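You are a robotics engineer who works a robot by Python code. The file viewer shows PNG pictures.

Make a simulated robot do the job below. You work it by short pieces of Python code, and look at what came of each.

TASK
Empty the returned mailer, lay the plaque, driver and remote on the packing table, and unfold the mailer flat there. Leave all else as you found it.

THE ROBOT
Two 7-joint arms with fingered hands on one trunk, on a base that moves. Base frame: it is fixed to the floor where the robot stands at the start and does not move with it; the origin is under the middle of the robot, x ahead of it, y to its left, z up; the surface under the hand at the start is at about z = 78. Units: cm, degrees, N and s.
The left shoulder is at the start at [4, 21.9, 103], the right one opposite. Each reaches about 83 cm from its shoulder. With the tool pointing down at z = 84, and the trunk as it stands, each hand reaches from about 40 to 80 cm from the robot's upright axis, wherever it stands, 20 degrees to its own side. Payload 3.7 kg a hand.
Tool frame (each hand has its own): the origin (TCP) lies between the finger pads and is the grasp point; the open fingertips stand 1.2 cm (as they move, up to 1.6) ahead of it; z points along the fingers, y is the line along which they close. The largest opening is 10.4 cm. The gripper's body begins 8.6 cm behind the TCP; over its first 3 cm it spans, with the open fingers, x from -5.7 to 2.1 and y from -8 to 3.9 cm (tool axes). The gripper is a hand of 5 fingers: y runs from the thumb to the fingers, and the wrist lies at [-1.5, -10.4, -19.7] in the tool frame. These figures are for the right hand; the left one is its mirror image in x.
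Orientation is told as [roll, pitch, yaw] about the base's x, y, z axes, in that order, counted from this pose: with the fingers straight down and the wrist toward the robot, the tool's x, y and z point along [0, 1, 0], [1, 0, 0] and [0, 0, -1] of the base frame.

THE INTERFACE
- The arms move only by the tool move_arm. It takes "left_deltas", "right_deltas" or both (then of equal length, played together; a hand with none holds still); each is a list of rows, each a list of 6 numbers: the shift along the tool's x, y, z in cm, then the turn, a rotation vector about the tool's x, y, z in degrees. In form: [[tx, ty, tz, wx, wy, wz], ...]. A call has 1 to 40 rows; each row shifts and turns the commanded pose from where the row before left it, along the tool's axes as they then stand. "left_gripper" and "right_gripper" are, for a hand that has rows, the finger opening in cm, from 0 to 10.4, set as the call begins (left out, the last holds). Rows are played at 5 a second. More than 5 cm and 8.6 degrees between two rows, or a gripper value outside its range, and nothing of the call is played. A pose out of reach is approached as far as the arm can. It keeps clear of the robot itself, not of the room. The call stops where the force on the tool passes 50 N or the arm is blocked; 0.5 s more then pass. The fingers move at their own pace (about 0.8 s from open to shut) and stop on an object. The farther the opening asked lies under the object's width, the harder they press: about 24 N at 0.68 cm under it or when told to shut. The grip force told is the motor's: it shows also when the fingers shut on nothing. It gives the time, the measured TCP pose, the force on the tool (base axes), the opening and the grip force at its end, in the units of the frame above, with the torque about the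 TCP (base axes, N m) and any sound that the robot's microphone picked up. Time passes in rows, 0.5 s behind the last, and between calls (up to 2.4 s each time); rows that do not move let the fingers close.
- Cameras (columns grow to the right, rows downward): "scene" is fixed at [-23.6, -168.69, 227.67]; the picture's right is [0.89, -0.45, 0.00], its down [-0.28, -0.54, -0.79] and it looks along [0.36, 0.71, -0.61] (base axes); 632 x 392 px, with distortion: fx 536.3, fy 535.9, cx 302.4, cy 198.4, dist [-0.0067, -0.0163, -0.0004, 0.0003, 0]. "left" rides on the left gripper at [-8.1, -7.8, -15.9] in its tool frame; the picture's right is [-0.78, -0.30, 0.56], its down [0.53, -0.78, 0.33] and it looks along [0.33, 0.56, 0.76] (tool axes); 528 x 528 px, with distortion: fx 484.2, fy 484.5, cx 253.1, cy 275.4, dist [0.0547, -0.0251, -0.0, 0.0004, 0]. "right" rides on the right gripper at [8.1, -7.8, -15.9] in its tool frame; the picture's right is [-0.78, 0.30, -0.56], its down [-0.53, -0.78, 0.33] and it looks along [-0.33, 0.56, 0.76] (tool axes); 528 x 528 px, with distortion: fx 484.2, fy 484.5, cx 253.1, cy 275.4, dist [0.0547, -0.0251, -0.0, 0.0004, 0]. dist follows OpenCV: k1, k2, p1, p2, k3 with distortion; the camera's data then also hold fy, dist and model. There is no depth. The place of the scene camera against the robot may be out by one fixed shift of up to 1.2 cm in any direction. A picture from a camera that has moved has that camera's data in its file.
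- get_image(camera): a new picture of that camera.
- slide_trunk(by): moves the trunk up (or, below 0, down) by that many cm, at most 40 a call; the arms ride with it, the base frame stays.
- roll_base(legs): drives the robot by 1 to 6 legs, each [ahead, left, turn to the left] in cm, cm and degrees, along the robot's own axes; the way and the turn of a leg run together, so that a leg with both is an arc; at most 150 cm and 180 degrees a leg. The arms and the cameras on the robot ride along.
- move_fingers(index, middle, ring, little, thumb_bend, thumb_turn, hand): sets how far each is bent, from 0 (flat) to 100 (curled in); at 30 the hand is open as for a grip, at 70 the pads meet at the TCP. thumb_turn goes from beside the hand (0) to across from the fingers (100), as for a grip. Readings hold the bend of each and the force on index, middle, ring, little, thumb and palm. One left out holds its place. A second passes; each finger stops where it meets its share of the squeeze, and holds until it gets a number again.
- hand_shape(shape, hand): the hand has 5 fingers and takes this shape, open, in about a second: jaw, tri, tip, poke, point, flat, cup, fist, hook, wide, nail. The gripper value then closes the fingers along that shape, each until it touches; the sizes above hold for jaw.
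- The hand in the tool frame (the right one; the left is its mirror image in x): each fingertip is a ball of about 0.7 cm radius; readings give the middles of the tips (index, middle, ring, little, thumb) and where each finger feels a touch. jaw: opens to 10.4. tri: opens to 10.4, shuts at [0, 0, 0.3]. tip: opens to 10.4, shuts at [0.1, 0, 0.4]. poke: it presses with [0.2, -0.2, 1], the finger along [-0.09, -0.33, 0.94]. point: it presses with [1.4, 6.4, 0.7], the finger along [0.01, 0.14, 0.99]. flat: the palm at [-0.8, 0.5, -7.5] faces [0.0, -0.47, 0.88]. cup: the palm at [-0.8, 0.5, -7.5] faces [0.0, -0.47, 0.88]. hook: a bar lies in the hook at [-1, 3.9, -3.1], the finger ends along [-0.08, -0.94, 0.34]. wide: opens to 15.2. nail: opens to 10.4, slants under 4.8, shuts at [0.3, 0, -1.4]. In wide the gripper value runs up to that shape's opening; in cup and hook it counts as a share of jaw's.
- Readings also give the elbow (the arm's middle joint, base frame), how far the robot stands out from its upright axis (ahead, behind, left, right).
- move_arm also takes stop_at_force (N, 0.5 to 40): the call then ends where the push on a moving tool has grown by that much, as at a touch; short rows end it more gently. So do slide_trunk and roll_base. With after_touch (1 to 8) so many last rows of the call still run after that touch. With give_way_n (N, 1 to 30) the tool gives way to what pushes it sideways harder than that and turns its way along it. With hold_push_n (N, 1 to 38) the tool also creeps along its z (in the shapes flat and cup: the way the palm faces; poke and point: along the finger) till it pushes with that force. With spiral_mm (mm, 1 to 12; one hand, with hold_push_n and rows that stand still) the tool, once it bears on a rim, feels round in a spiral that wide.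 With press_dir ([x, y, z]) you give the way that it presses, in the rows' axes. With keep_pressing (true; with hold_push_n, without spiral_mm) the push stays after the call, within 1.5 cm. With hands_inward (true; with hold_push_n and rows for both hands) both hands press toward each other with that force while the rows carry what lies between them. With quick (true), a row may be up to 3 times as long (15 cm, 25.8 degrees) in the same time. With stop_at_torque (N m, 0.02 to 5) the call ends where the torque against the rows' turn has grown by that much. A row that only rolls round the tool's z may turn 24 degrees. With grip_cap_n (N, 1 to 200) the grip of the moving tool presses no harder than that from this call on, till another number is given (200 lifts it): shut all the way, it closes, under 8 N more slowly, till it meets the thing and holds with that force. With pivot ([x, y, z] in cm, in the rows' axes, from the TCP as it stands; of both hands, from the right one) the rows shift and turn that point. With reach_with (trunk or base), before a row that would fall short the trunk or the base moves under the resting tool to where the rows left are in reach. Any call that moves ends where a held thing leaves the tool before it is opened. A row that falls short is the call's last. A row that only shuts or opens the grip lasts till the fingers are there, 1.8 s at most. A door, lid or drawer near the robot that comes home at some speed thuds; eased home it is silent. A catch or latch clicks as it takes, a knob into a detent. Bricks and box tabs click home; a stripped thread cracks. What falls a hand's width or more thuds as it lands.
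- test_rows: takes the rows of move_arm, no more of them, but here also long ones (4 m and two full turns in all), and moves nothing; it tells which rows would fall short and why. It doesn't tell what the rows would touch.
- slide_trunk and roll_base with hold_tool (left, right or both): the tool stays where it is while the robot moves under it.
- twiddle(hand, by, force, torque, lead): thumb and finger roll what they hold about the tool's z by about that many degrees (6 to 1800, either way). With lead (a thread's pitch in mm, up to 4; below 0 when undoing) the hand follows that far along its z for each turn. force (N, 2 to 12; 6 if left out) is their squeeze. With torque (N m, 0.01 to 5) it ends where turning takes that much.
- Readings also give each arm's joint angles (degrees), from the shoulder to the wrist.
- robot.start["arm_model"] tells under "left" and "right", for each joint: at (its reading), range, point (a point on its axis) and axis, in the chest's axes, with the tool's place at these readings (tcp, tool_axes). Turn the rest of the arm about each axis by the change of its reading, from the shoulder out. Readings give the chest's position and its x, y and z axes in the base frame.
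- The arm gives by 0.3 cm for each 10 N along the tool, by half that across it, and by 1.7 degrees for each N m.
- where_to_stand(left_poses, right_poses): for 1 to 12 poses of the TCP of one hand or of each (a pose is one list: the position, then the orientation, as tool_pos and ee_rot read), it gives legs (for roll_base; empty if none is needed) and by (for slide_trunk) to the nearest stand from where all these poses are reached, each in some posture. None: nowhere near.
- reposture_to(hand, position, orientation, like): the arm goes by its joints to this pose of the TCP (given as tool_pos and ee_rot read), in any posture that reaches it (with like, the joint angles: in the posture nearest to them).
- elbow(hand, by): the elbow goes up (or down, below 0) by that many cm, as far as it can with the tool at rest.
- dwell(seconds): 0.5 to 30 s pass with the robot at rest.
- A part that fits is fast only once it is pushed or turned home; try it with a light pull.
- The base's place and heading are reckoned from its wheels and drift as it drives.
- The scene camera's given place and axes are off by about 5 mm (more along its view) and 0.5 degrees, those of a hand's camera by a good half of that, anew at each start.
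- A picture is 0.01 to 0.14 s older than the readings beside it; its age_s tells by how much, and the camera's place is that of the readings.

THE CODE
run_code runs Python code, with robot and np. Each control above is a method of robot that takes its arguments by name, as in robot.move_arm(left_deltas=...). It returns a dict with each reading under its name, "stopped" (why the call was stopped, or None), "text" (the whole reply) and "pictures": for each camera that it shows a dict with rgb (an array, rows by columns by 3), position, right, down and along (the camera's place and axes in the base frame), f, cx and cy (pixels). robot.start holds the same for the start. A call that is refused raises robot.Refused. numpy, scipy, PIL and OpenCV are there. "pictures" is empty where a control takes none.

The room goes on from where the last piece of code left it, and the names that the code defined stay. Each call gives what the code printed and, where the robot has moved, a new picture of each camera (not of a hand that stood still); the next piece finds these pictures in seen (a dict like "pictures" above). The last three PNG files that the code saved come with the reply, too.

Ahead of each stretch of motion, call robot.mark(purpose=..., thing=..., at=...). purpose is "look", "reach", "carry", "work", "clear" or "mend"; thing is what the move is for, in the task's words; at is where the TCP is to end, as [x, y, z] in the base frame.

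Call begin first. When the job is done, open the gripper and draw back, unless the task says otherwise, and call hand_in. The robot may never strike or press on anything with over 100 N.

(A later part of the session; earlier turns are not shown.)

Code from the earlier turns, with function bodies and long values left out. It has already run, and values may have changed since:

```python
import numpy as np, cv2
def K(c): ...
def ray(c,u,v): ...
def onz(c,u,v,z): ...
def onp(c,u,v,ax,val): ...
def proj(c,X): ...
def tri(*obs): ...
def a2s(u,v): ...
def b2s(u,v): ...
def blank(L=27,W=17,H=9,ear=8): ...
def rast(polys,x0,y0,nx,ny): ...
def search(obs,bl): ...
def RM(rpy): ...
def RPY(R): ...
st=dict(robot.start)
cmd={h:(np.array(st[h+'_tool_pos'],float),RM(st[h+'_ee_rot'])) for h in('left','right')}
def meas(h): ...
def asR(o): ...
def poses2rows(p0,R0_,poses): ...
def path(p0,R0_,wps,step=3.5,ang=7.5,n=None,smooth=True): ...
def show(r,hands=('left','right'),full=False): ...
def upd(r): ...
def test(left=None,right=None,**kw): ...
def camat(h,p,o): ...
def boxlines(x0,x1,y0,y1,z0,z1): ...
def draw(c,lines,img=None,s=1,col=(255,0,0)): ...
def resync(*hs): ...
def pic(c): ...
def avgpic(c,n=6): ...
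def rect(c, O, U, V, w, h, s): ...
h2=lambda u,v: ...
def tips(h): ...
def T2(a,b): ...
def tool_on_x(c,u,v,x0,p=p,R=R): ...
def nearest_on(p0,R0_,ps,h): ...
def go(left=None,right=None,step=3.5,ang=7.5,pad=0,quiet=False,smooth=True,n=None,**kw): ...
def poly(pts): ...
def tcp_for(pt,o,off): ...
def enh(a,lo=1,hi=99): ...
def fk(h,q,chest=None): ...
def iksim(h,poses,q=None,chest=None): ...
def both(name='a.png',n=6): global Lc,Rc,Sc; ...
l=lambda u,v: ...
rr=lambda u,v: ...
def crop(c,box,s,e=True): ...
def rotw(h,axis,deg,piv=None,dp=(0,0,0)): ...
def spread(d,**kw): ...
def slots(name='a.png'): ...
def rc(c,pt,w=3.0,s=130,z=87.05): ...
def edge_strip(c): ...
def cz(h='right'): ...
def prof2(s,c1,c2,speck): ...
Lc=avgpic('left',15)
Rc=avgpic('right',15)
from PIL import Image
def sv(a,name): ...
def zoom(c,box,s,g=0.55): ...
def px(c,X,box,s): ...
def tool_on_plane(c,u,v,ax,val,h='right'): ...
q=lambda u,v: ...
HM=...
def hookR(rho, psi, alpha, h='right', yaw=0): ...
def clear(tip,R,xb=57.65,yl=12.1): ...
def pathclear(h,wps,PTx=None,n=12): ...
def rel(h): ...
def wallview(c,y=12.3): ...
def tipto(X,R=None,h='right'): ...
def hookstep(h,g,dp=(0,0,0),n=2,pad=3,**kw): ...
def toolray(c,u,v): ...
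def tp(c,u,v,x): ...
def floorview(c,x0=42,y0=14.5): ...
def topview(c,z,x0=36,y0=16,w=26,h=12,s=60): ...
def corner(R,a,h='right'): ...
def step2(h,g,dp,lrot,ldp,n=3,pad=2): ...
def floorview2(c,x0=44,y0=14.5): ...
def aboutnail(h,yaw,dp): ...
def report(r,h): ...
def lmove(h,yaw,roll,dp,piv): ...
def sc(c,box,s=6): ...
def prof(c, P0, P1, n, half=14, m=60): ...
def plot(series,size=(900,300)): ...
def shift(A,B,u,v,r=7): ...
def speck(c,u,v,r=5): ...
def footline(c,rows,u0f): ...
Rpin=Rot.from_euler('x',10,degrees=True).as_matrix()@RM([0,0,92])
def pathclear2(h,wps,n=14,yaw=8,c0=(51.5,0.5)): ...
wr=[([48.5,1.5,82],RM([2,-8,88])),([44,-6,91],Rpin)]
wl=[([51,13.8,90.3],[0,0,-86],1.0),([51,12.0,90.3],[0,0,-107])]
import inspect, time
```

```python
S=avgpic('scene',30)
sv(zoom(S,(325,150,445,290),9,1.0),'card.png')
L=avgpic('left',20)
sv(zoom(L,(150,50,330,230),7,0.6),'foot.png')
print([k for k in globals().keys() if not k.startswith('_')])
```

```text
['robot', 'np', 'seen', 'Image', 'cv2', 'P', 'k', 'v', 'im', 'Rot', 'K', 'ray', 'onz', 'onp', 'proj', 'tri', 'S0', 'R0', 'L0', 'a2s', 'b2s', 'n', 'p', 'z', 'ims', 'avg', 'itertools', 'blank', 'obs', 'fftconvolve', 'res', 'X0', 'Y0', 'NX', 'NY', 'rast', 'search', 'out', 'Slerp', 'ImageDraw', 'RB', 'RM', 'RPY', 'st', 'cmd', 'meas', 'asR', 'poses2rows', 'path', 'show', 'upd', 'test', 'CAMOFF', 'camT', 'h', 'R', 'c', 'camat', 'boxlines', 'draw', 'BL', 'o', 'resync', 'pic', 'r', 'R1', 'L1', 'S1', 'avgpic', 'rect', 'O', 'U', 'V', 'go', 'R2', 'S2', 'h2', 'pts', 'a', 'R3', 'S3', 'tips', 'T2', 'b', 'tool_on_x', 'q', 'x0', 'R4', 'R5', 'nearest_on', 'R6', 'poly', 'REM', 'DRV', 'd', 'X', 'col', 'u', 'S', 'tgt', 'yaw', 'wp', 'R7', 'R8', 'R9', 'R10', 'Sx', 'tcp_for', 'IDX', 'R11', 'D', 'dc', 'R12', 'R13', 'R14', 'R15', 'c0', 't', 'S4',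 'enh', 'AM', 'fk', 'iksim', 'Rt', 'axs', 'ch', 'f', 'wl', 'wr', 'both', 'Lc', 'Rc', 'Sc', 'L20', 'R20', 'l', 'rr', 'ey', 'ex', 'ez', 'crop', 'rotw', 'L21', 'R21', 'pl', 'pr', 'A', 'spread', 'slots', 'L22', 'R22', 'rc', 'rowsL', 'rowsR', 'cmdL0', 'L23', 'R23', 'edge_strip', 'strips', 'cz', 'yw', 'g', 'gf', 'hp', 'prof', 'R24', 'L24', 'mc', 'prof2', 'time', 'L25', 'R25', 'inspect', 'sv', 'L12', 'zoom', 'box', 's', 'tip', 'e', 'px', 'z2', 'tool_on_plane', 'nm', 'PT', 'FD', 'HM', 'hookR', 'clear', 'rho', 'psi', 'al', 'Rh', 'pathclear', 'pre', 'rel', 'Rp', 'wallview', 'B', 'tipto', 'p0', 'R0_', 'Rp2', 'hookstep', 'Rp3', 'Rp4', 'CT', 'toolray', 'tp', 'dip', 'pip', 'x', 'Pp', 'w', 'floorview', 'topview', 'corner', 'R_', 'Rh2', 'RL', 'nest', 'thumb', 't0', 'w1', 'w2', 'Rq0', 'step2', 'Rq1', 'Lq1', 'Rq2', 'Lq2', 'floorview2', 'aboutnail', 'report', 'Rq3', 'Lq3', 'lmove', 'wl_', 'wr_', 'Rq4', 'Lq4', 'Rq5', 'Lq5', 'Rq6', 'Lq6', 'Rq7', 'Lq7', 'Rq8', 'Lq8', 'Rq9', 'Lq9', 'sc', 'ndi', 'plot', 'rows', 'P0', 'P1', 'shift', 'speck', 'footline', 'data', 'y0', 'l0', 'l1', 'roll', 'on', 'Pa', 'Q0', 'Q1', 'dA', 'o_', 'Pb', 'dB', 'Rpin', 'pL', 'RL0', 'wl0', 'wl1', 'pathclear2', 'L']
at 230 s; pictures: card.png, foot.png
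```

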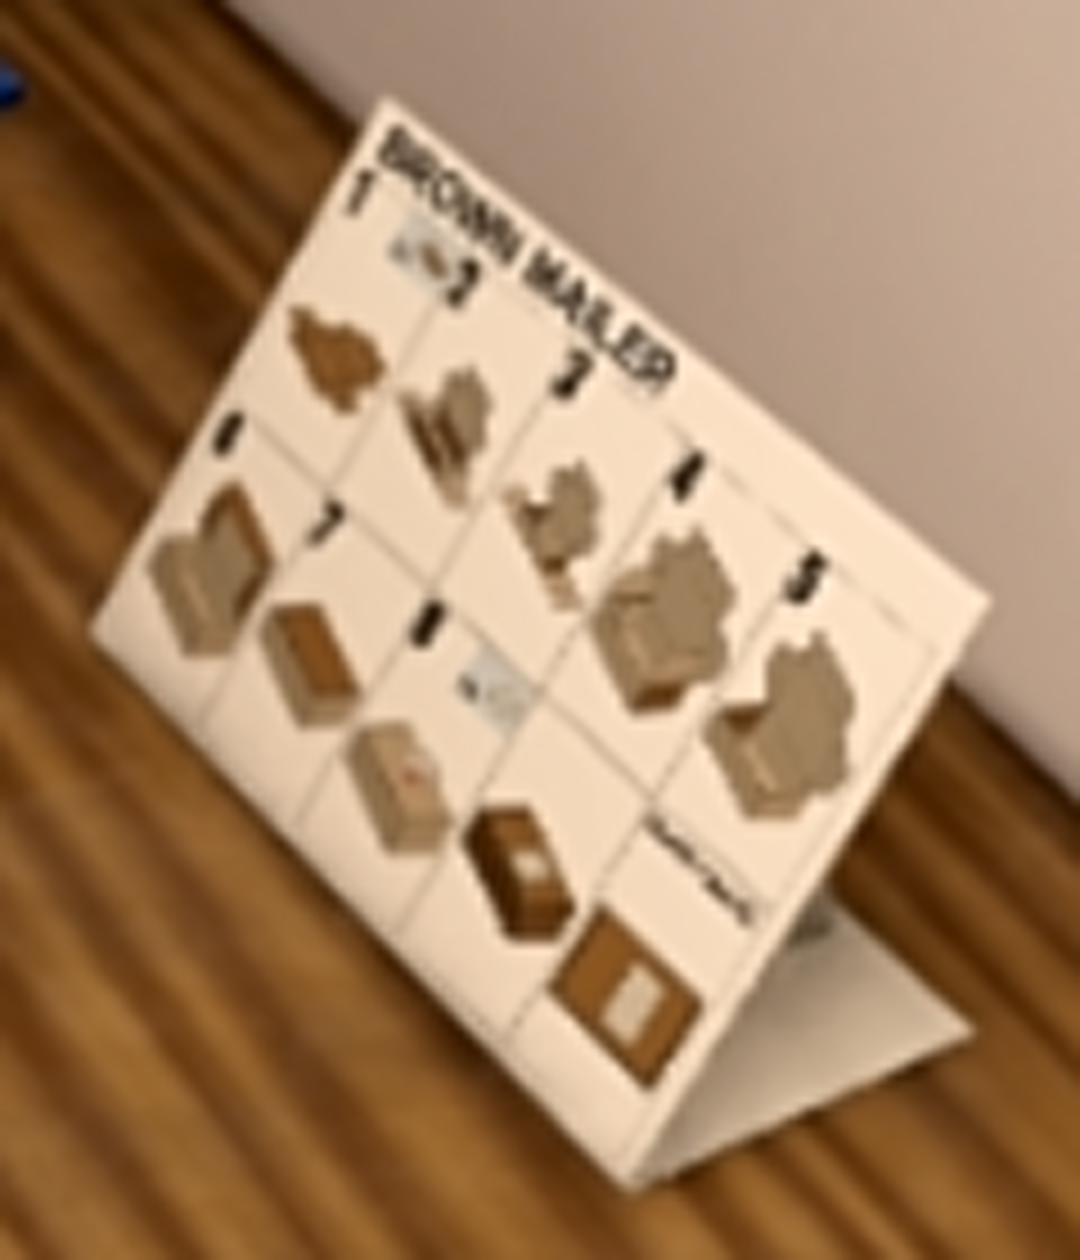

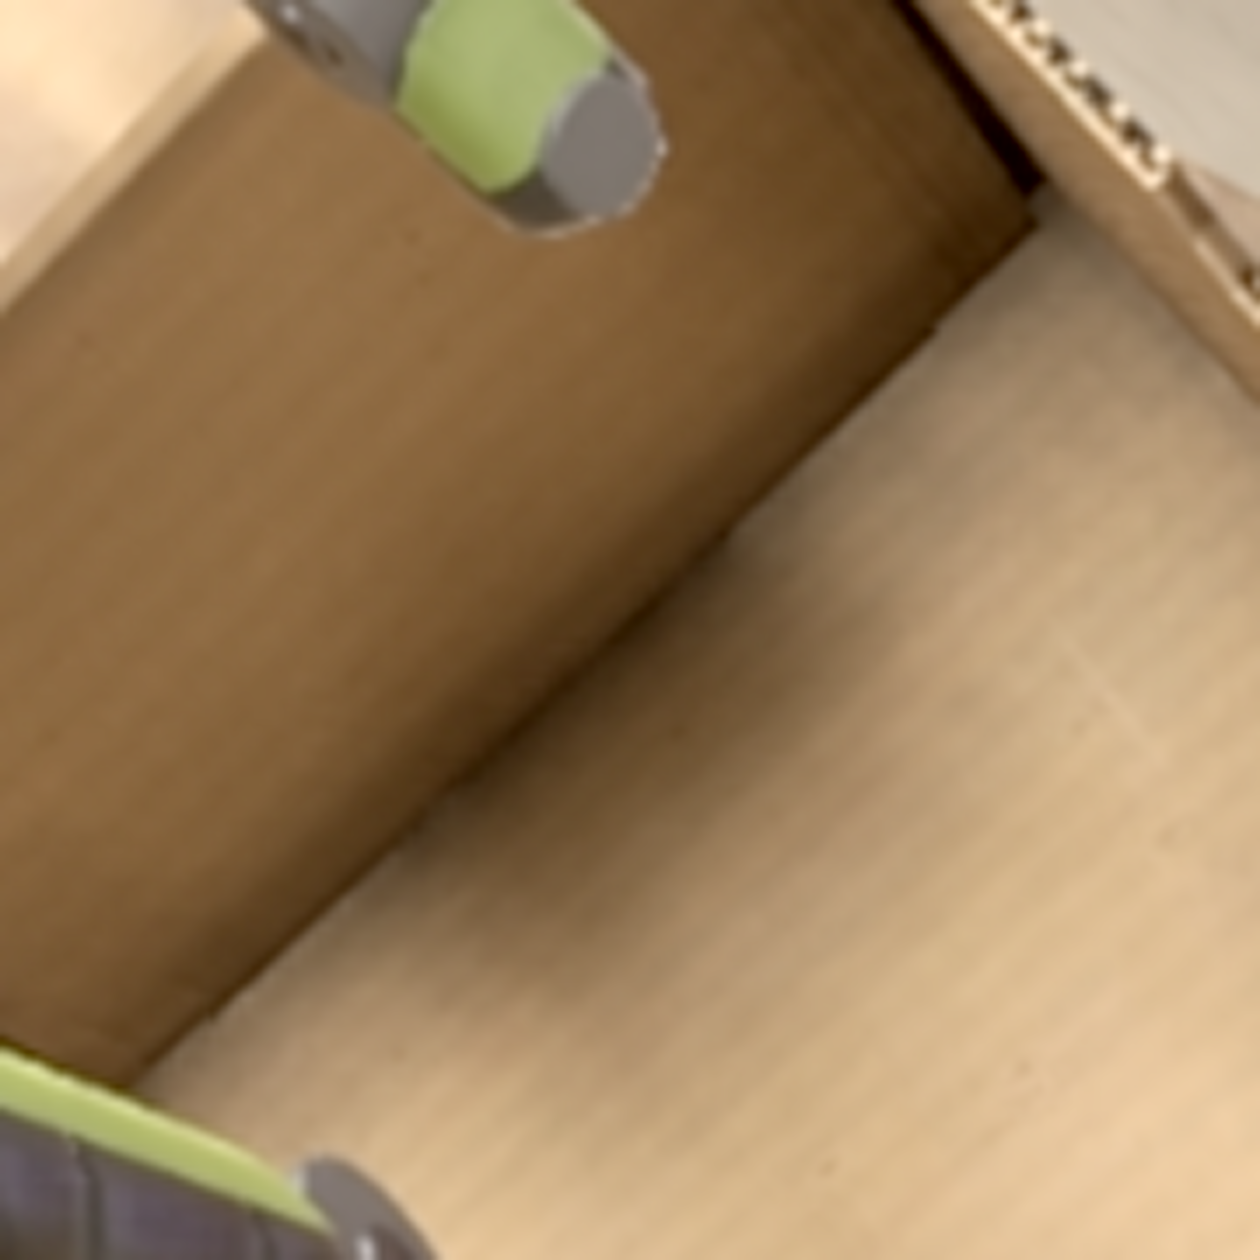

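```python
print(l(1,1),rr(1,1))
for nm,(u,v) in dict(FLout=(853,424),FLin=(818,411),BRin=(150,276),BRout=(150,292)).items():
    print(nm,onz(Lc,*l(u,v)[-2:],87.05).round(2))
for nm,(u,v) in dict(FR=(521,137),BLfloor=(425,697)).items():
    print(nm,onz(Lc,*l(u,v)[-2:],78.25).round(2))
print(onz(Rc,*rr(1358,248)[-2:],87.05),onz(Rc,*rr(1251,380)[-2:],78.25))
```

```text
(0.3571428571428571, 0.3571428571428571) (-527.6428571428571, 0.3571428571428571)
FLout [41.56 13.59 87.05]
FLin [41.75 12.78 87.05]
BRin [ 53.68 -15.77  87.05]
BRout [ 54.12 -14.88  87.05]
FR [ 37.25 -12.39  78.25]
BLfloor [57.66  5.11 78.25]
[41.59 14.01 87.05] [42.04 13.31 78.25]
at 230 s; pictures: none, as the robot has not moved
```

```python
print(HM)
Rpin2=RM(0,-14,90) if 'RM' in globals() and RM.__code__.co_argcount==3 else RM([0,-14,90])
wl=[((50.0,11.45,85.9),(0,0,-100.5),1.6)]
wr=[tipto((47.5,-4.0,89.5),Rpin2)]
test(left=wl,right=wr)
robot.mark(purpose='reach',thing='mailer side wall',at=[50.0,11.45,85.9])
r=go(left=wl,right=wr,left_gripper=3.0,stop_at_force=8,n=4)
if not r['stopped']:
    r=robot.move_arm(left_deltas=[[0]*6]*3,left_gripper=0);upd(r);report(r,'left')
both('a.png')
```

```text
{'tip': (array([ 1.35,  6.3 , -0.05]), 0.74), 'dip': ((1.3, 6.1, -2.0), 0.8), 'pip': ((1.3, 5.3, -4.4), 0.92), 'mcp': ((1.2, 2.9, -8.5), 1.15), 'mP': ((-1.2, 2.3, -2.8), 0.95), 'rP': ((-2.9, 2.3, -3.5), 0.95), 'lP': ((-4.7, 2.3, -4.7), 0.9), 'mD': ((-1.1, -0.2, -3.2), 0.85), 'rD': ((-2.7, -0.2, -3.9), 0.85), 'lD': ((-4.2, 0, -4.6), 0.8), 'mM': ((-1, 2.9, -8.5), 1.15), 'rM': ((-2.9, 2.7, -8.7), 1.15), 'lM': ((-4.7, 2.3, -9.2), 1.1), 'palmL': ((-4.2, -3, -13), 1.8), 'palmL2': ((-3.5, -6, -16), 2.2), 'tT': ((1.9, 3.25, -2.6), 0.85), 'tI': ((2, 0.5, -2.8), 1.0), 'tM': ((1.5, -3, -5), 1.3), 'tC': ((0.3, -4.5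, -10), 2.2), 'wrist': ((-1.5, -10.4, -19.7), 4.2), 'cam': ((8.1, -7.8, -15.9), 2.8)}
3 rows: every row is in reach
left fingertips at the last pose, as now bent (base frame): [[48.9, 8.6, 85.6], [50.5, 8.2, 85.6], [52.2, 7.8, 86.0], [53.6, 7.3, 87.2], [50.6, 14.8, 85.7]]
right fingertips at the last pose, as now bent (base frame): [[47.3, -3.9, 89.6], [49.6, -12.1, 93.6], [51.2, -12.5, 94.0], [52.4, -12.6, 94.4], [46.9, -7.7, 91.5]]
t 233.3 stopped None
left pos [50.05, 11.58, 85.89] rot [0.2, 0.2, -100.4] F [0.0, 0.5, 0.7] T [0.04, -0.03, -0.03] open 2.94 grip 0.2 ff [0.0, 0.0, 0.1, 0.0, 0.0, 0.1]
   q [52.2, 25.7, -27.7, 57.6, 75.3, -100.5, -86.2] elbow [24.07, 23.88, 101.75]
right pos [48.7, -9.91, 88.03] rot [0.1, -13.6, 89.7] F [-0.7, -0.5, -0.9] T [0.02, 0.01, 0.03] open 9.6 grip 0.1 ff [0.0, 0.0, 0.0, 0.0, 0.0, 0.0]
   q [68.0, 23.7, -77.4, 70.1, 112.5, -54.1, -60.8] elbow [27.67, -44.21, 107.37]
    left joints allow a turn about the tool's z of: [50.0, -210.0] | right joints allow a turn about the tool's z of: [30.0, -50.0]
t 235.2 None F [-0.7, -0.2, -0.2] mean [-0.07, -0.24, 0.02] other [-0.7, -0.1, -0.5] [-0.13, 0.02, -0.05] tip [49.48 10.81 85.46] [-0.42, 0.86, 0.4] q [52.3, 25.7, -27.7, 57.4, 75.3, -100.6, -86.4]
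  finger 0 F 14.1 at [49.33 11.13 85.46] rel tool [-0.2  -0.28  0.01] rel base [-0.14  0.31 -0.01] |r| 0.34
  finger 1 F 6.6 at [51.05 11.01 85.52] rel tool [ 0.16 -0.4   0.09] rel base [ 0.23  0.36 -0.09] |r| 0.44
  finger 2 F 1.4 at [52.61 10.95 85.94] rel tool [-0.05 -0.63 -0.14] rel base [0.07 0.63 0.14] |r| 0.65
  finger 4 F 21.9 at [50.02 12.07 85.68] rel tool [-0.05  0.47 -0.01] rel base [-0.14 -0.45  0.01] |r| 0.47
 other: [48.79, -9.96, 87.89] [0.0, -13.6, 89.7]
at 235 s; pictures: scene, right, left, a.png
```

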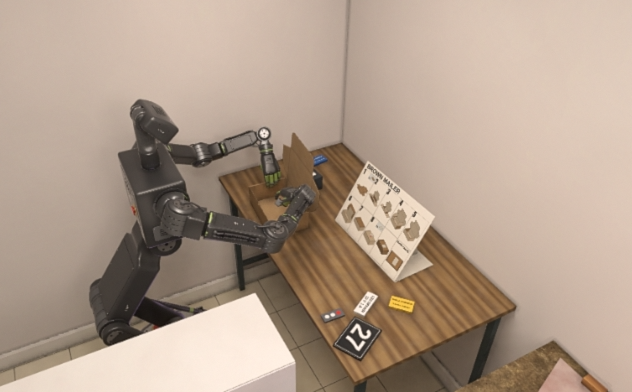

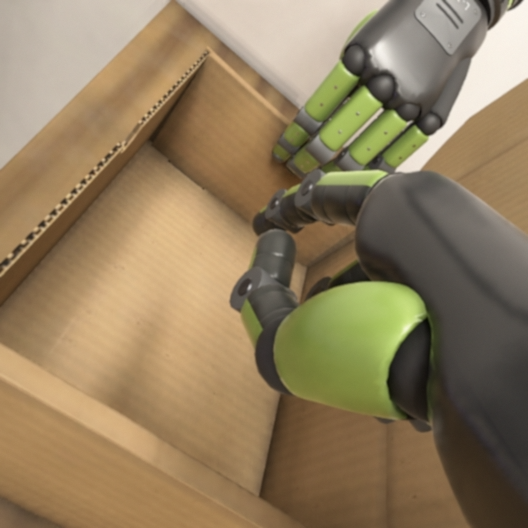

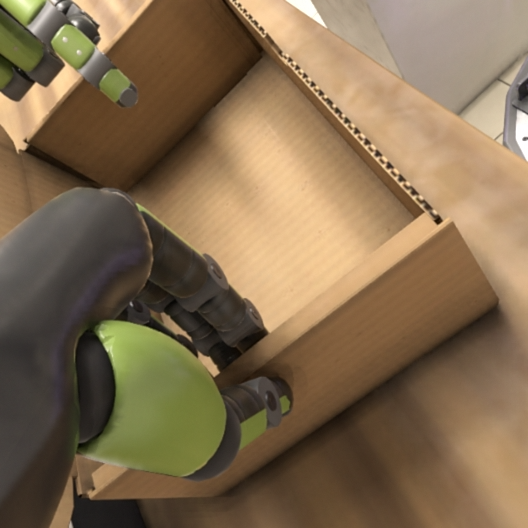

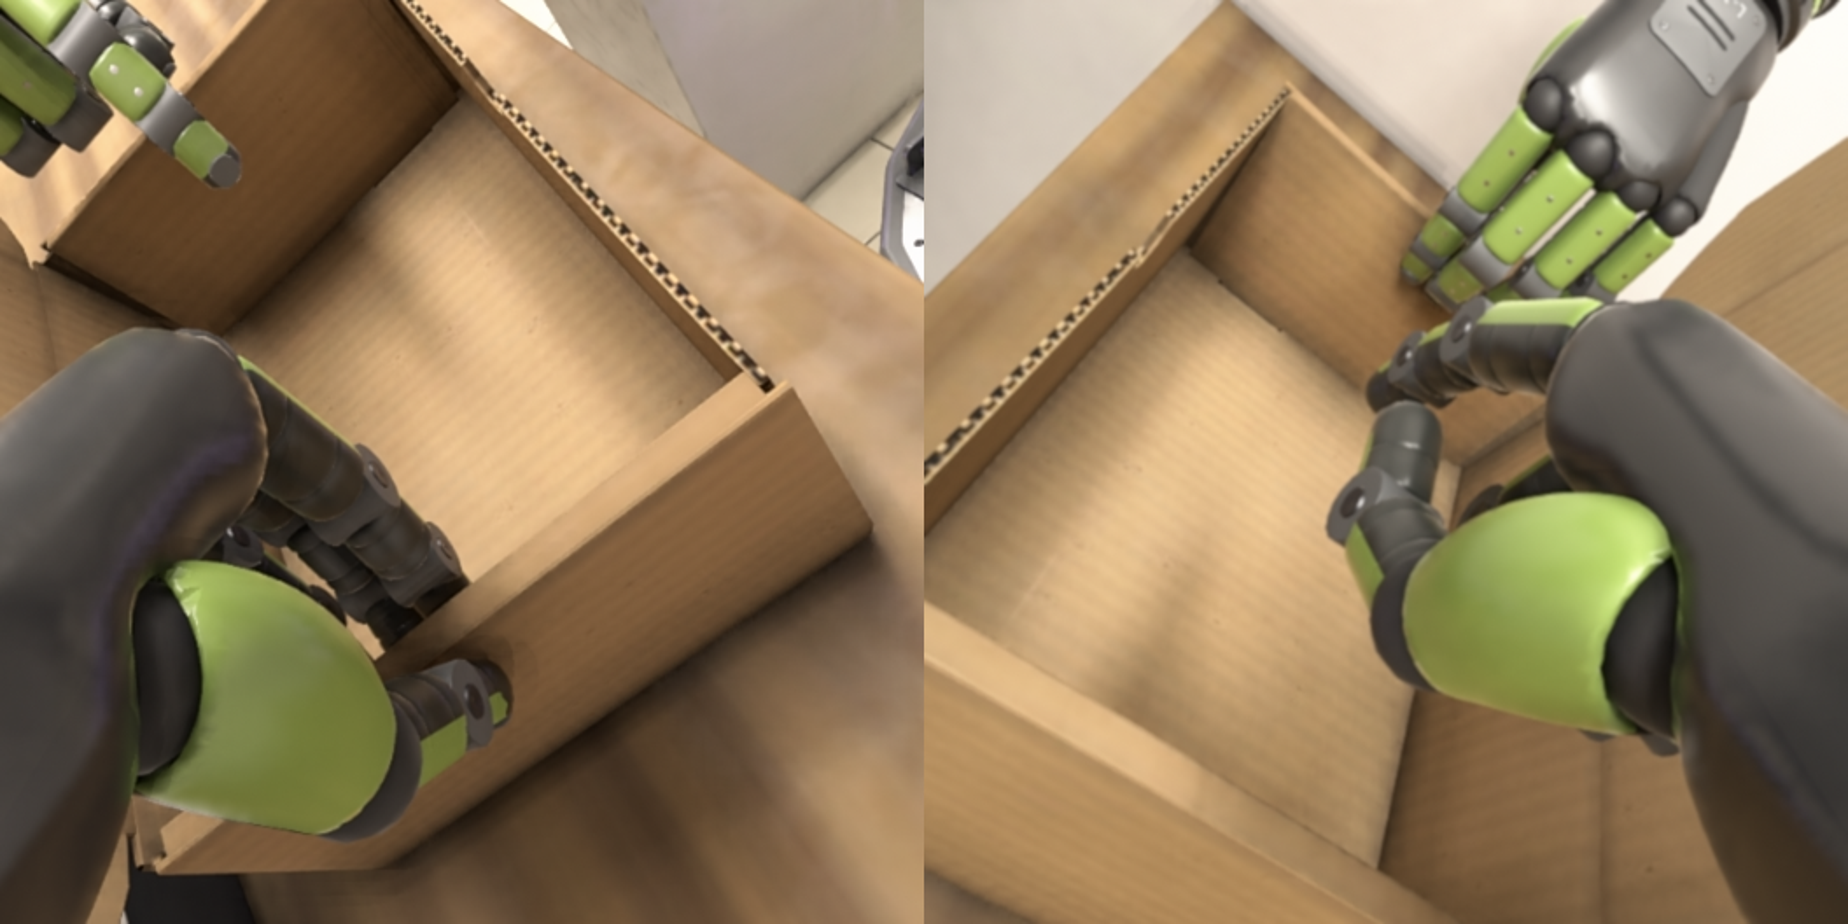

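```python
L=avgpic('left',24);Rr=avgpic('right',24)
a=zoom(L,(405,195,475,255),12,0.8);b=zoom(L,(62,450,132,510),12,0.7)
sv(np.hstack([a,b]),'ends.png')
a=zoom(Rr,(140,125,230,215),10,0.7);b=zoom(L,(5,120,95,210),10,0.7)
sv(np.hstack([a,b]),'slot.png')
```

```text
at 235 s; pictures: ends.png, slot.png
```

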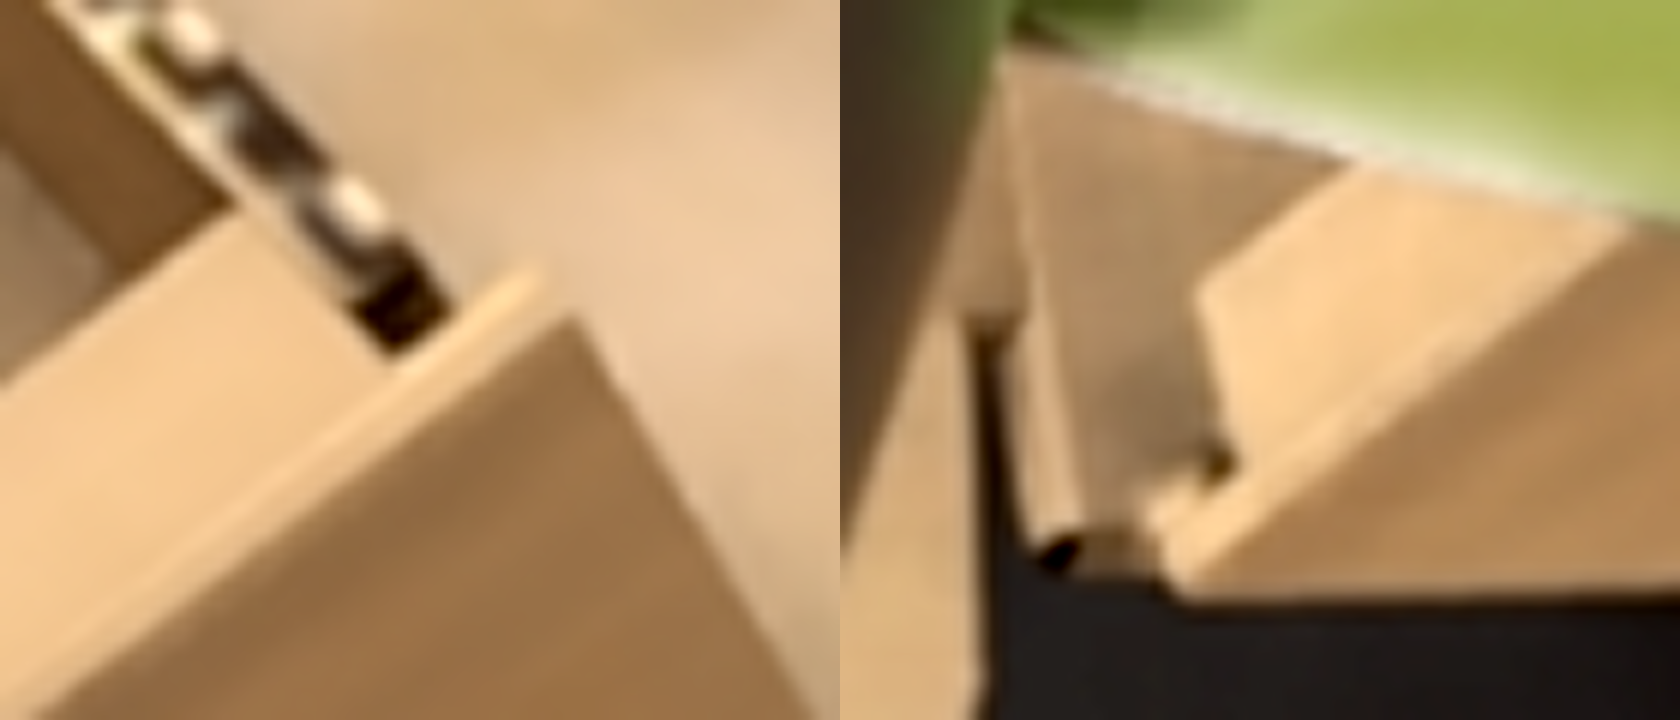

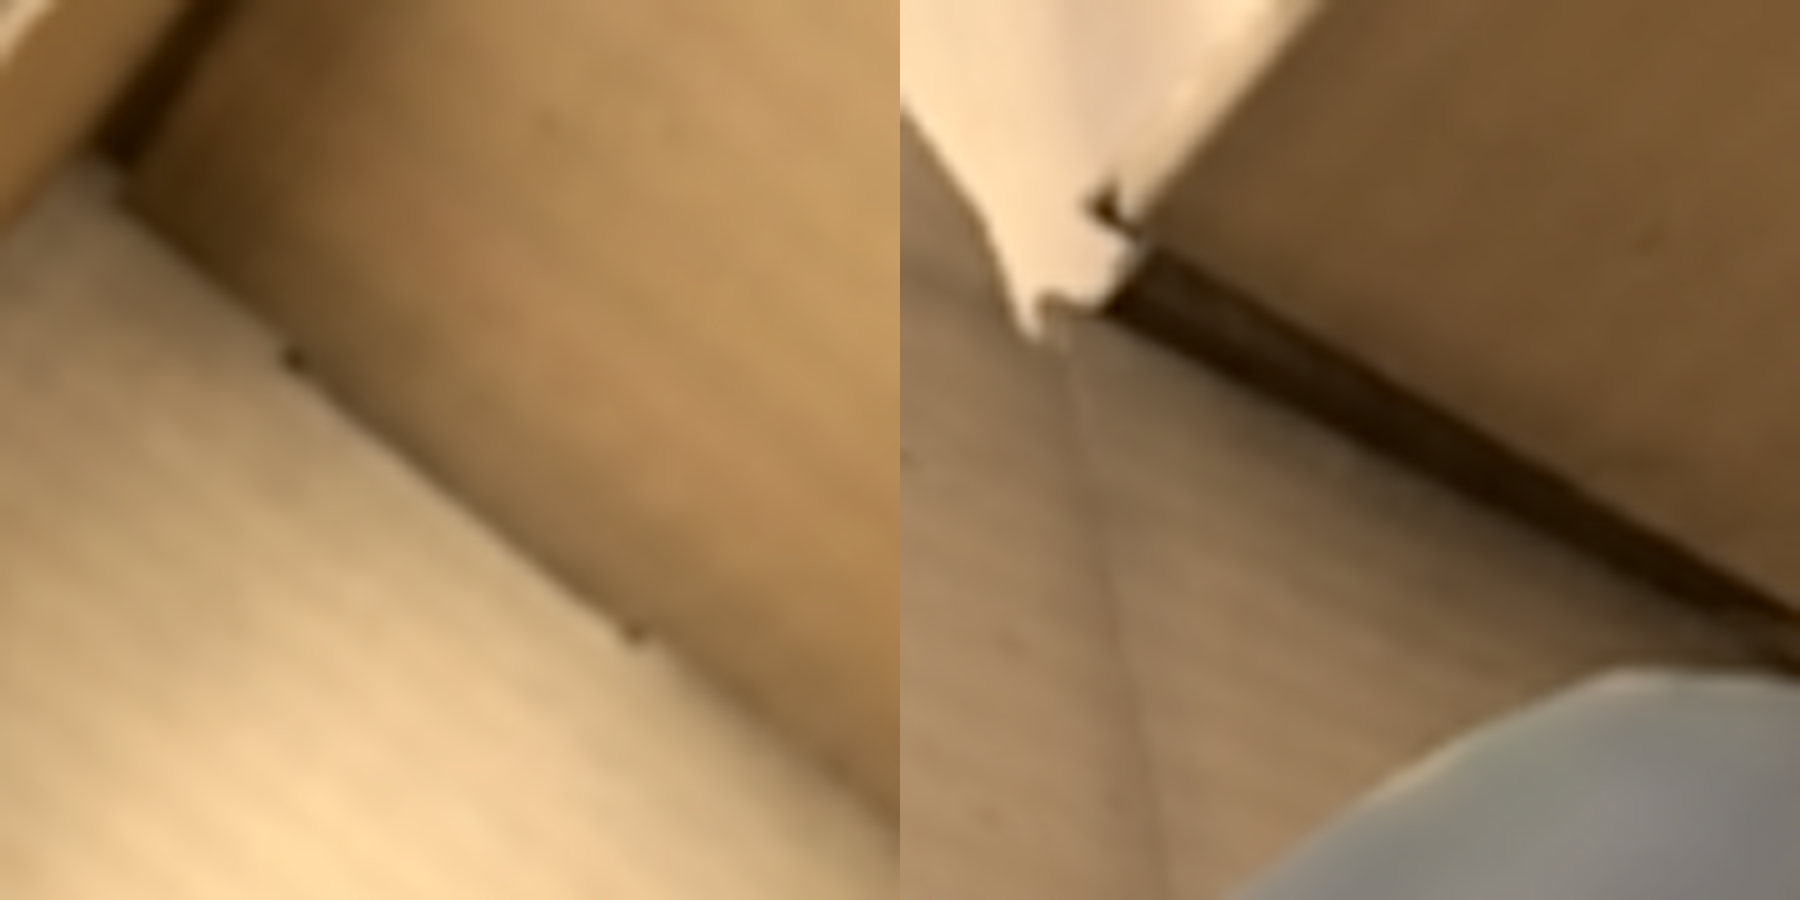

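```python
wl=[((48.45,4.15,85.95),(0,0,-90),2.0)]
wr=[tipto((48.3,-4.0,87.0),Rpin2),tipto((48.9,-0.6,80.3),Rpin2)]
test(left=wl,right=wr)
robot.mark(purpose='carry',thing='mailer',at=[48.45,4.15,85.95])
r=go(left=wl,right=[wr[0]],stop_at_force=10,n=6)
both('a.png')
```

```text
4 rows: every row is in reach
left fingertips at the last pose, as now bent (base frame): [[48.0, 3.3, 85.6], [49.5, 3.4, 85.7], [51.2, 3.5, 86.0], [52.7, 3.7, 87.2], [48.4, 5.2, 85.8]]
right fingertips at the last pose, as now bent (base frame): [[48.8, -0.5, 80.4], [51.0, -8.7, 84.4], [52.6, -9.1, 84.8], [53.8, -9.2, 85.2], [48.4, -4.3, 82.3]]
t 238.7 stopped None
left pos [48.49, 4.11, 85.95] rot [0.1, -0.1, -90.1] F [0.8, 0.3, -0.8] T [0.0, -0.01, -0.01] open 0.33 grip 23.9 ff [14.5, 5.9, 1.5, 1.4, 23.5, 0.0]
   q [44.9, 22.7, -27.0, 73.7, 71.3, -93.4, -65.6] elbow [22.43, 22.21, 98.58]
right pos [49.47, -10.1, 85.54] rot [0.0, -13.6, 89.7] F [-0.6, -0.7, -1.1] T [-0.02, 0.0, -0.04] open 9.6 grip 0.0 ff [0.1, 0.0, 0.0, 0.0, 0.0, 0.0]
   q [66.1, 21.6, -77.4, 64.5, 113.7, -54.2, -65.9] elbow [27.57, -42.74, 106.47]
    left_touch: [[-0.89, 0.49, 0.36], [0.95, 0.3, 0.41], [2.7, 0.14, 0.02], [3.98, 0.0, -1.03], [-0.15, -0.6, 0.36]] | left joints allow a turn about the tool's z of: [110.0, -160.0] | right joints allow a turn about the tool's z of: [30.0, -40.0]
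at 239 s; pictures: scene, right, left, a.png
```

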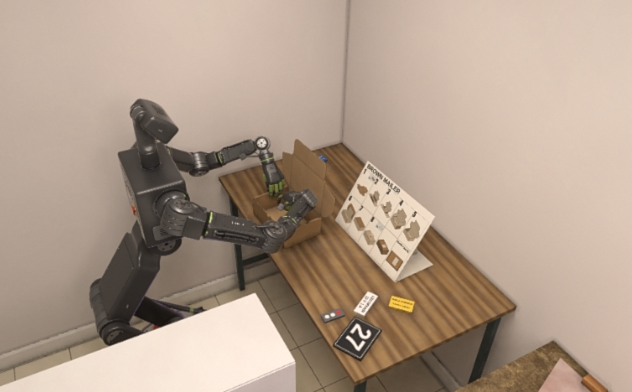

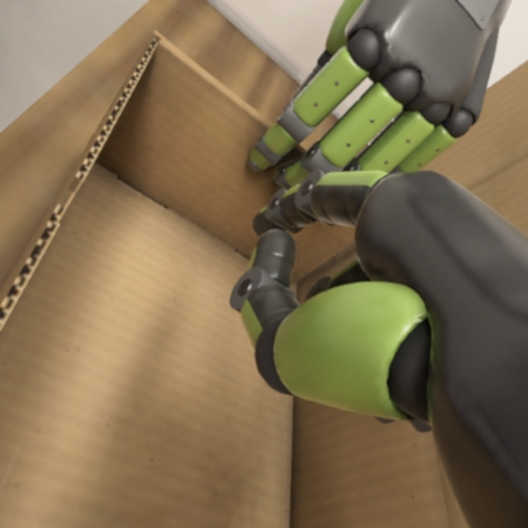

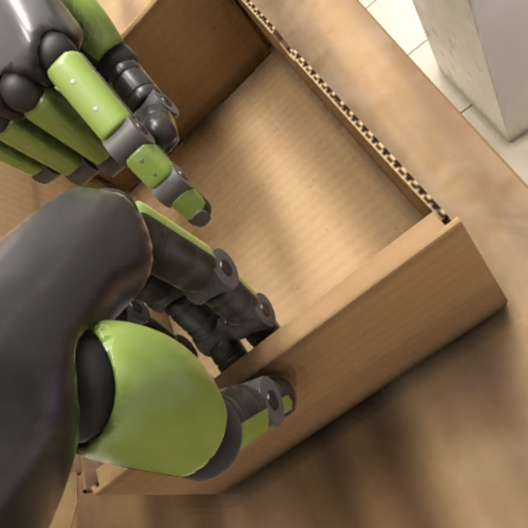

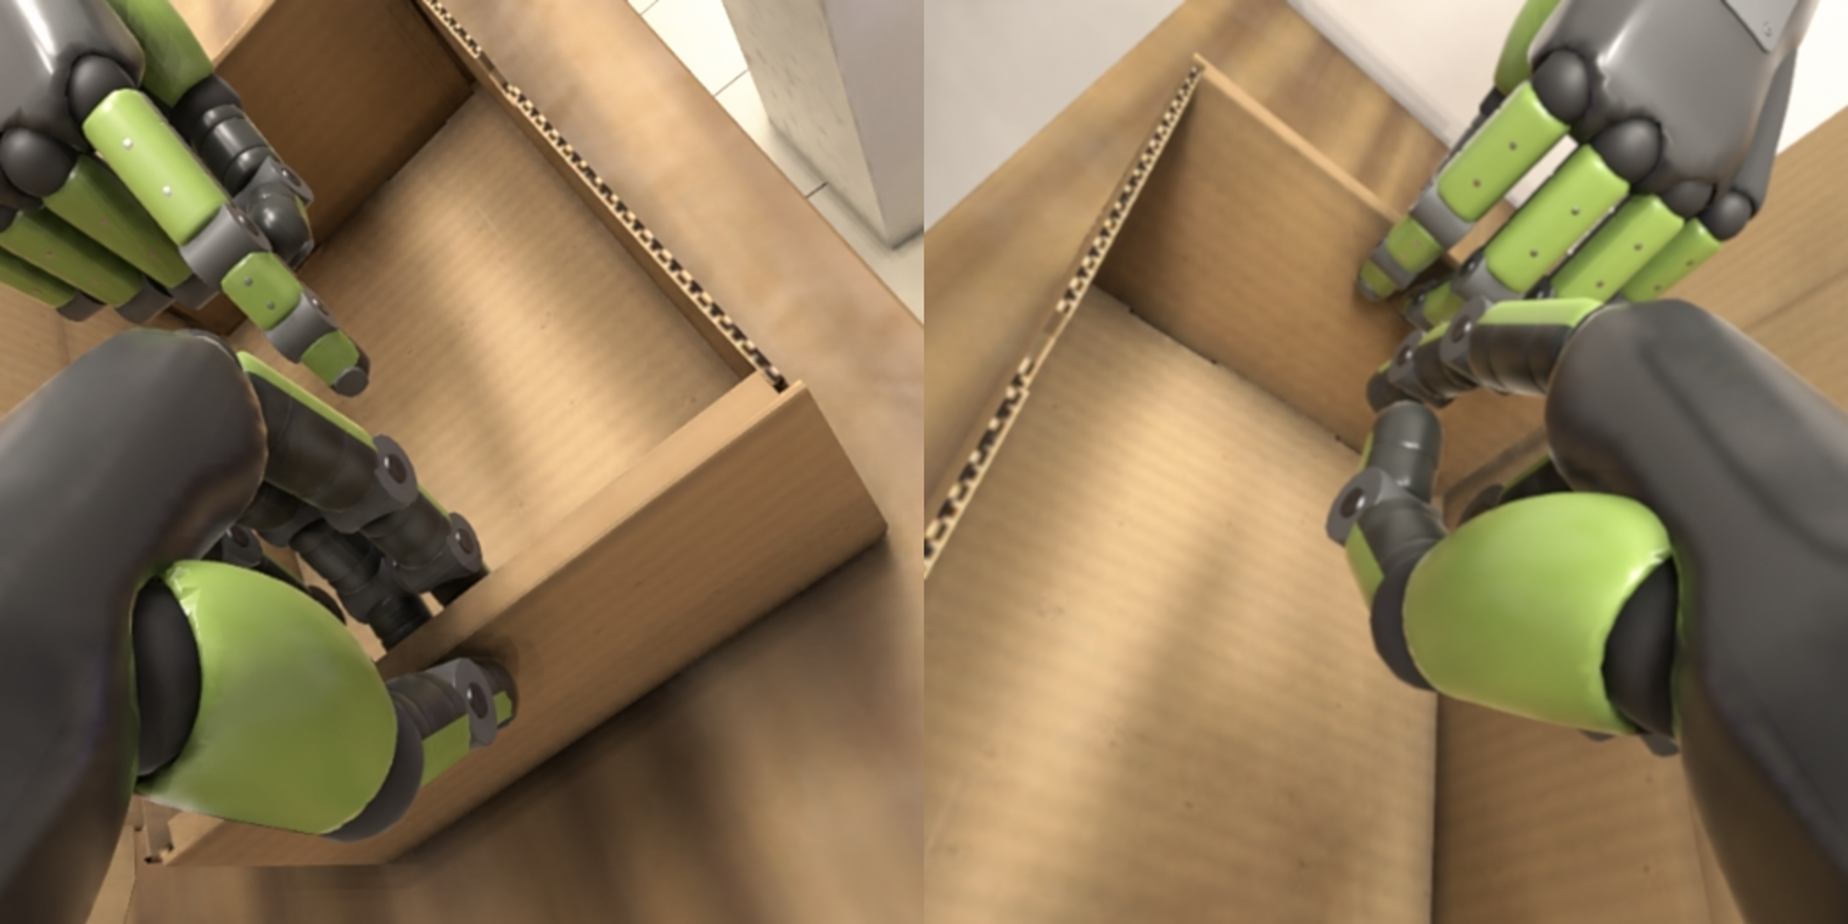

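```python
w=tipto((48.9,-0.5,78.6),Rpin2)
robot.mark(purpose='reach',thing='mailer floor',at=list(w[0].round(1)))
r=go(right=[tipto((48.8,-1.2,81.5),Rpin2)+(2.0,),w+(0.8,)],stop_at_force=6,quiet=True)
report(r,'right')
both('a.png')
```

```text
t 242.9 None F [-0.4, -1.4, 3.1] mean None other [0.2, 0.4, -1.7] None tip [48.87 -0.57 78.95] [1.45, 6.39, -0.03] q [59.0, 9.3, -74.4, 44.7, 113.2, -53.6, -79.2]
  finger 0 F 2.6 at [48.93 -0.6  78.33] rel tool [-0.06 -0.18  0.6 ] rel base [ 0.06 -0.03 -0.63] |r| 0.63
 other: [48.42, 4.15, 86.13] [0.0, -0.1, -90.2]
  finger 0 F 11.9 at [47.64  3.87 85.77] rel tool [ 0.03 -0.49 -0.07] rel base [0.03 0.49 0.07] |r| 0.5
  finger 1 F 6.8 at [49.43  3.87 85.8 ] rel tool [ 0.06 -0.54 -0.04] rel base [0.06 0.54 0.04] |r| 0.54
  finger 2 F 2.3 at [51.08  3.85 86.11] rel tool [-0.09 -0.58  0.03] rel base [-0.09  0.58 -0.03] |r| 0.59
  finger 4 F 21.9 at [48.39  4.72 85.8 ] rel tool [0.01 0.53 0.02] rel base [ 0.01 -0.53 -0.02] |r| 0.53
at 243 s; pictures: scene, right, a.png
```

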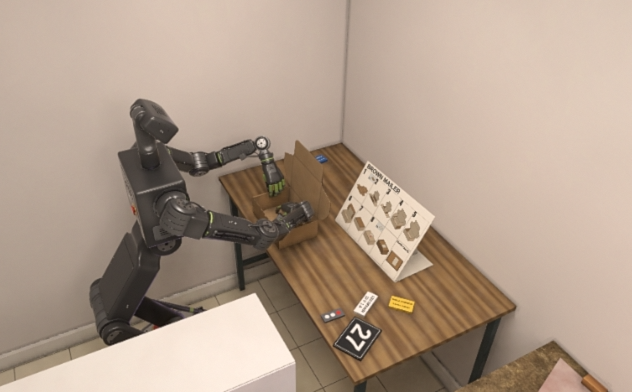

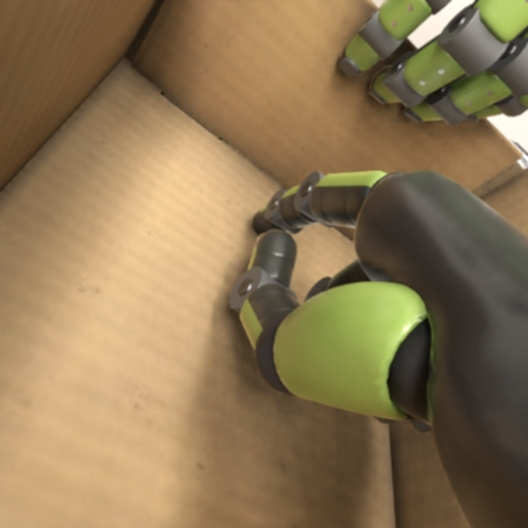

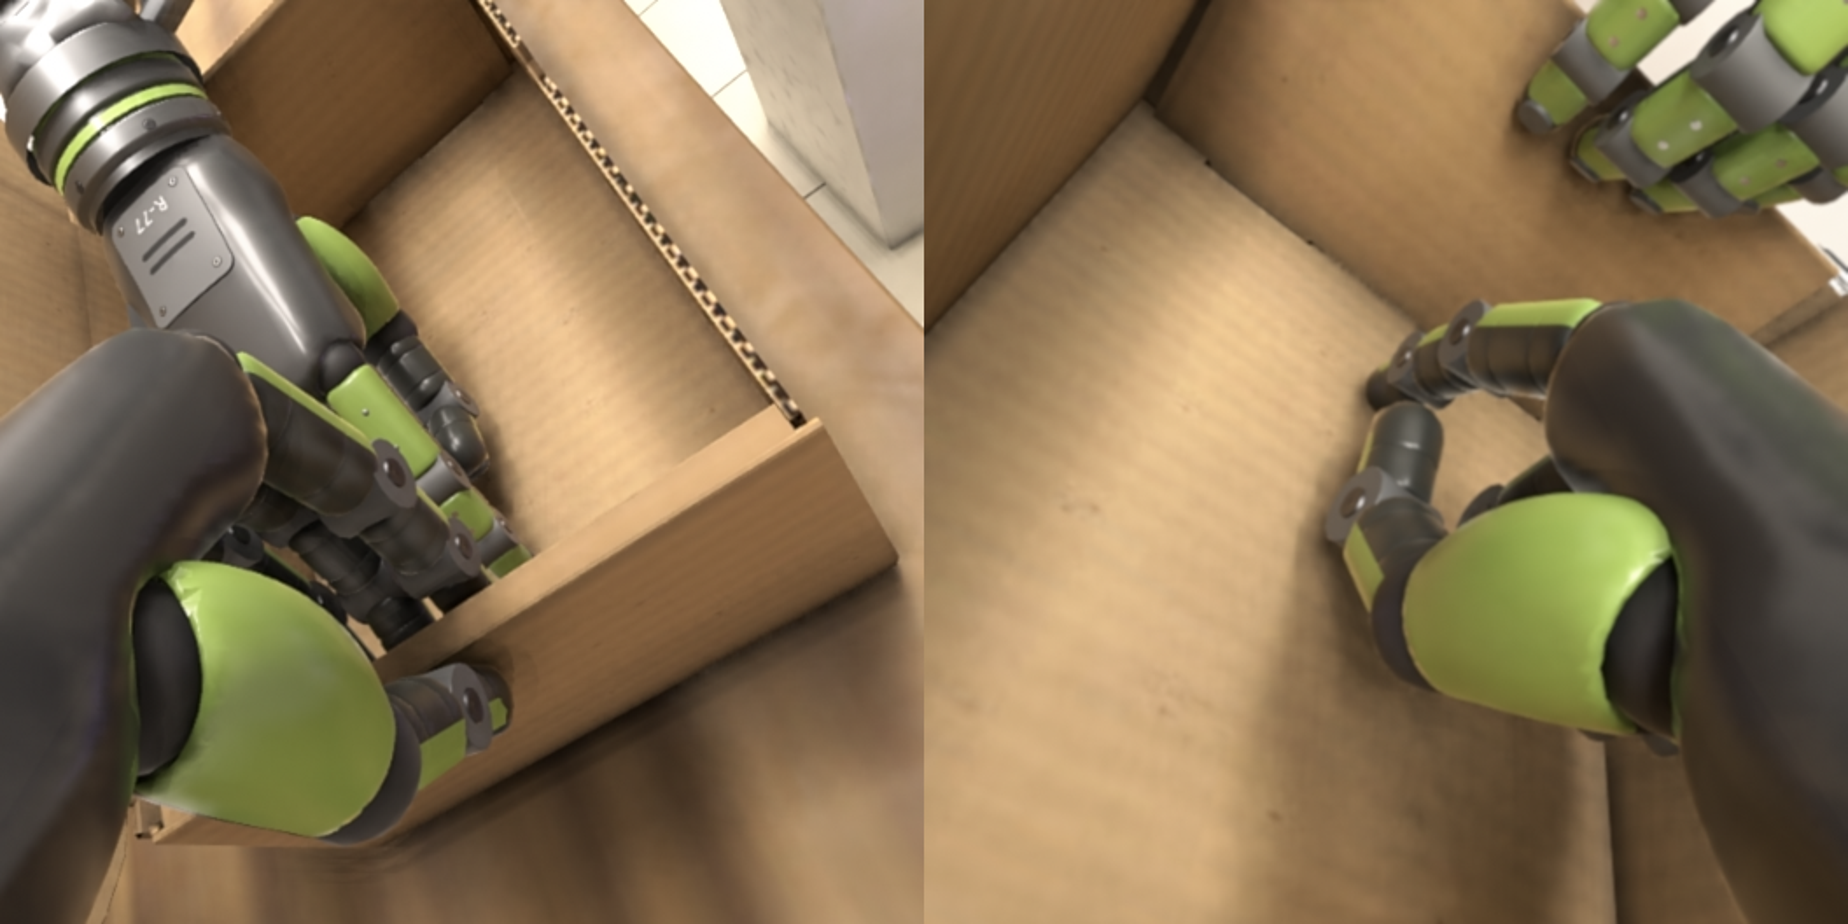

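```python
robot.mark(purpose='work',thing='mailer floor',at=list((cmd['right'][0]+[0,0,-1.6]).round(1)))
r=go(right=[(cmd['right'][0]+[0,0,-1.6],None)],n=4,pad=2,quiet=True)
report(r,'right')
```

```text
t 244.6 None F [-1.5, -6.5, 17.9] mean [-0.1, -7.17, 16.62] other [1.7, 2.5, -5.1] [1.08, 2.57, -4.3] tip [48.76 -0.42 78.75] [1.45, 6.54, -0.11] q [57.6, 7.8, -71.9, 40.5, 115.2, -55.1, -84.1]
  finger 0 F 17.6 at [48.86 -0.39 78.42] rel tool [-0.1  -0.06  0.32] rel base [ 0.1   0.03 -0.32] |r| 0.34
 other: [48.41, 4.11, 86.09] [0.1, 0.0, -90.2]
  finger 0 F 11.7 at [47.56  3.79 85.68] rel tool [-0.03 -0.35 -0.05] rel base [-0.03  0.35  0.05] |r| 0.35
  finger 1 F 6.1 at [49.38  3.79 85.65] rel tool [ 0.02 -0.5   0.07] rel base [ 0.02  0.5  -0.07] |r| 0.51
  finger 2 F 2.2 at [51.15  3.71 86.04] rel tool [-0.01 -0.48  0.06] rel base [-0.01  0.48 -0.06] |r| 0.48
  finger 4 F 22.1 at [48.43  4.76 85.77] rel tool [0.06 0.45 0.01] rel base [ 0.06 -0.45 -0.01] |r| 0.45
at 245 s; pictures: scene, right
```

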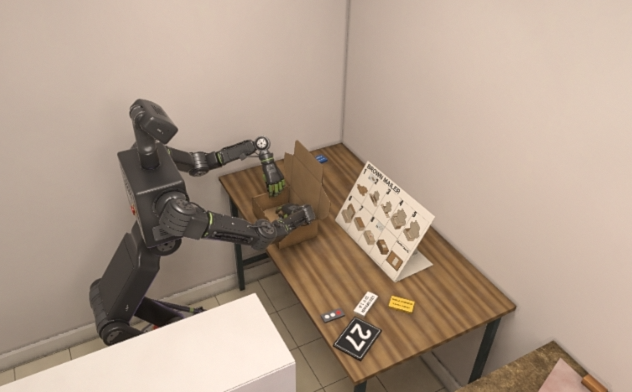

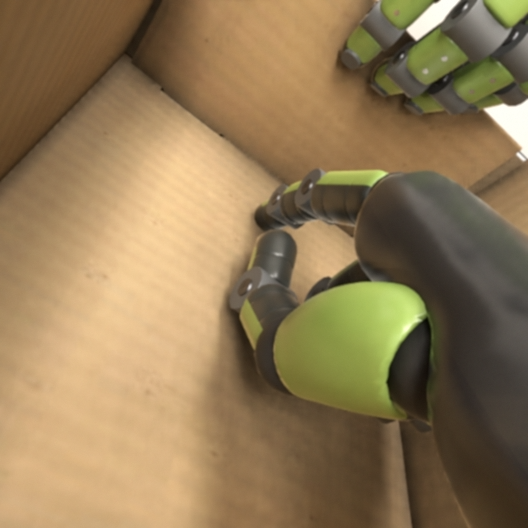

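```python
r=go(right=[(cmd['right'][0]+[0,-0.25,-1.5],None)],n=4,pad=2,quiet=True)
report(r,'right')
RA0=avgpic('right',16);LA0=avgpic('left',12)
sv(zoom(RA0,(110,30,290,210),6,0.8),'a.png')
```

```text
t 246.3 None F [-3.0, -8.3, 27.9] mean [-4.03, -7.66, 27.16] other [5.0, 1.5, -6.7] [4.65, 1.86, -6.27] tip [48.92 -0.3  78.59] [1.54, 6.74, -0.16] q [57.1, 5.6, -69.4, 35.0, 116.8, -57.3, -89.5]
  finger 0 F 28.1 at [48.95 -0.41 78.15] rel tool [-0.02 -0.23  0.38] rel base [ 0.02 -0.1  -0.43] |r| 0.44
 other: [48.39, 4.13, 86.1] [0.2, 0.0, -90.2]
  finger 0 F 11.4 at [47.57  3.75 85.68] rel tool [ 0.   -0.29 -0.04] rel base [0.   0.29 0.04] |r| 0.29
  finger 1 F 6.0 at [49.4   3.78 85.68] rel tool [ 0.06 -0.47  0.05] rel base [ 0.06  0.47 -0.05] |r| 0.48
  finger 2 F 2.0 at [51.14  3.76 86.12] rel tool [ 0.   -0.51  0.  ] rel base [0.   0.51 0.  ] |r| 0.51
  finger 3 F 0.5 at [52.52  3.96 87.05] rel tool [-0.07 -0.56  0.29] rel base [-0.07  0.56 -0.29] |r| 0.63
  finger 4 F 21.9 at [48.37  4.83 85.82] rel tool [ 0.02  0.4  -0.03] rel base [ 0.02 -0.4   0.03] |r| 0.4
  TEXT ['the right wrist leant on something, up to 21 N']
at 246 s; pictures: scene, a.png
```

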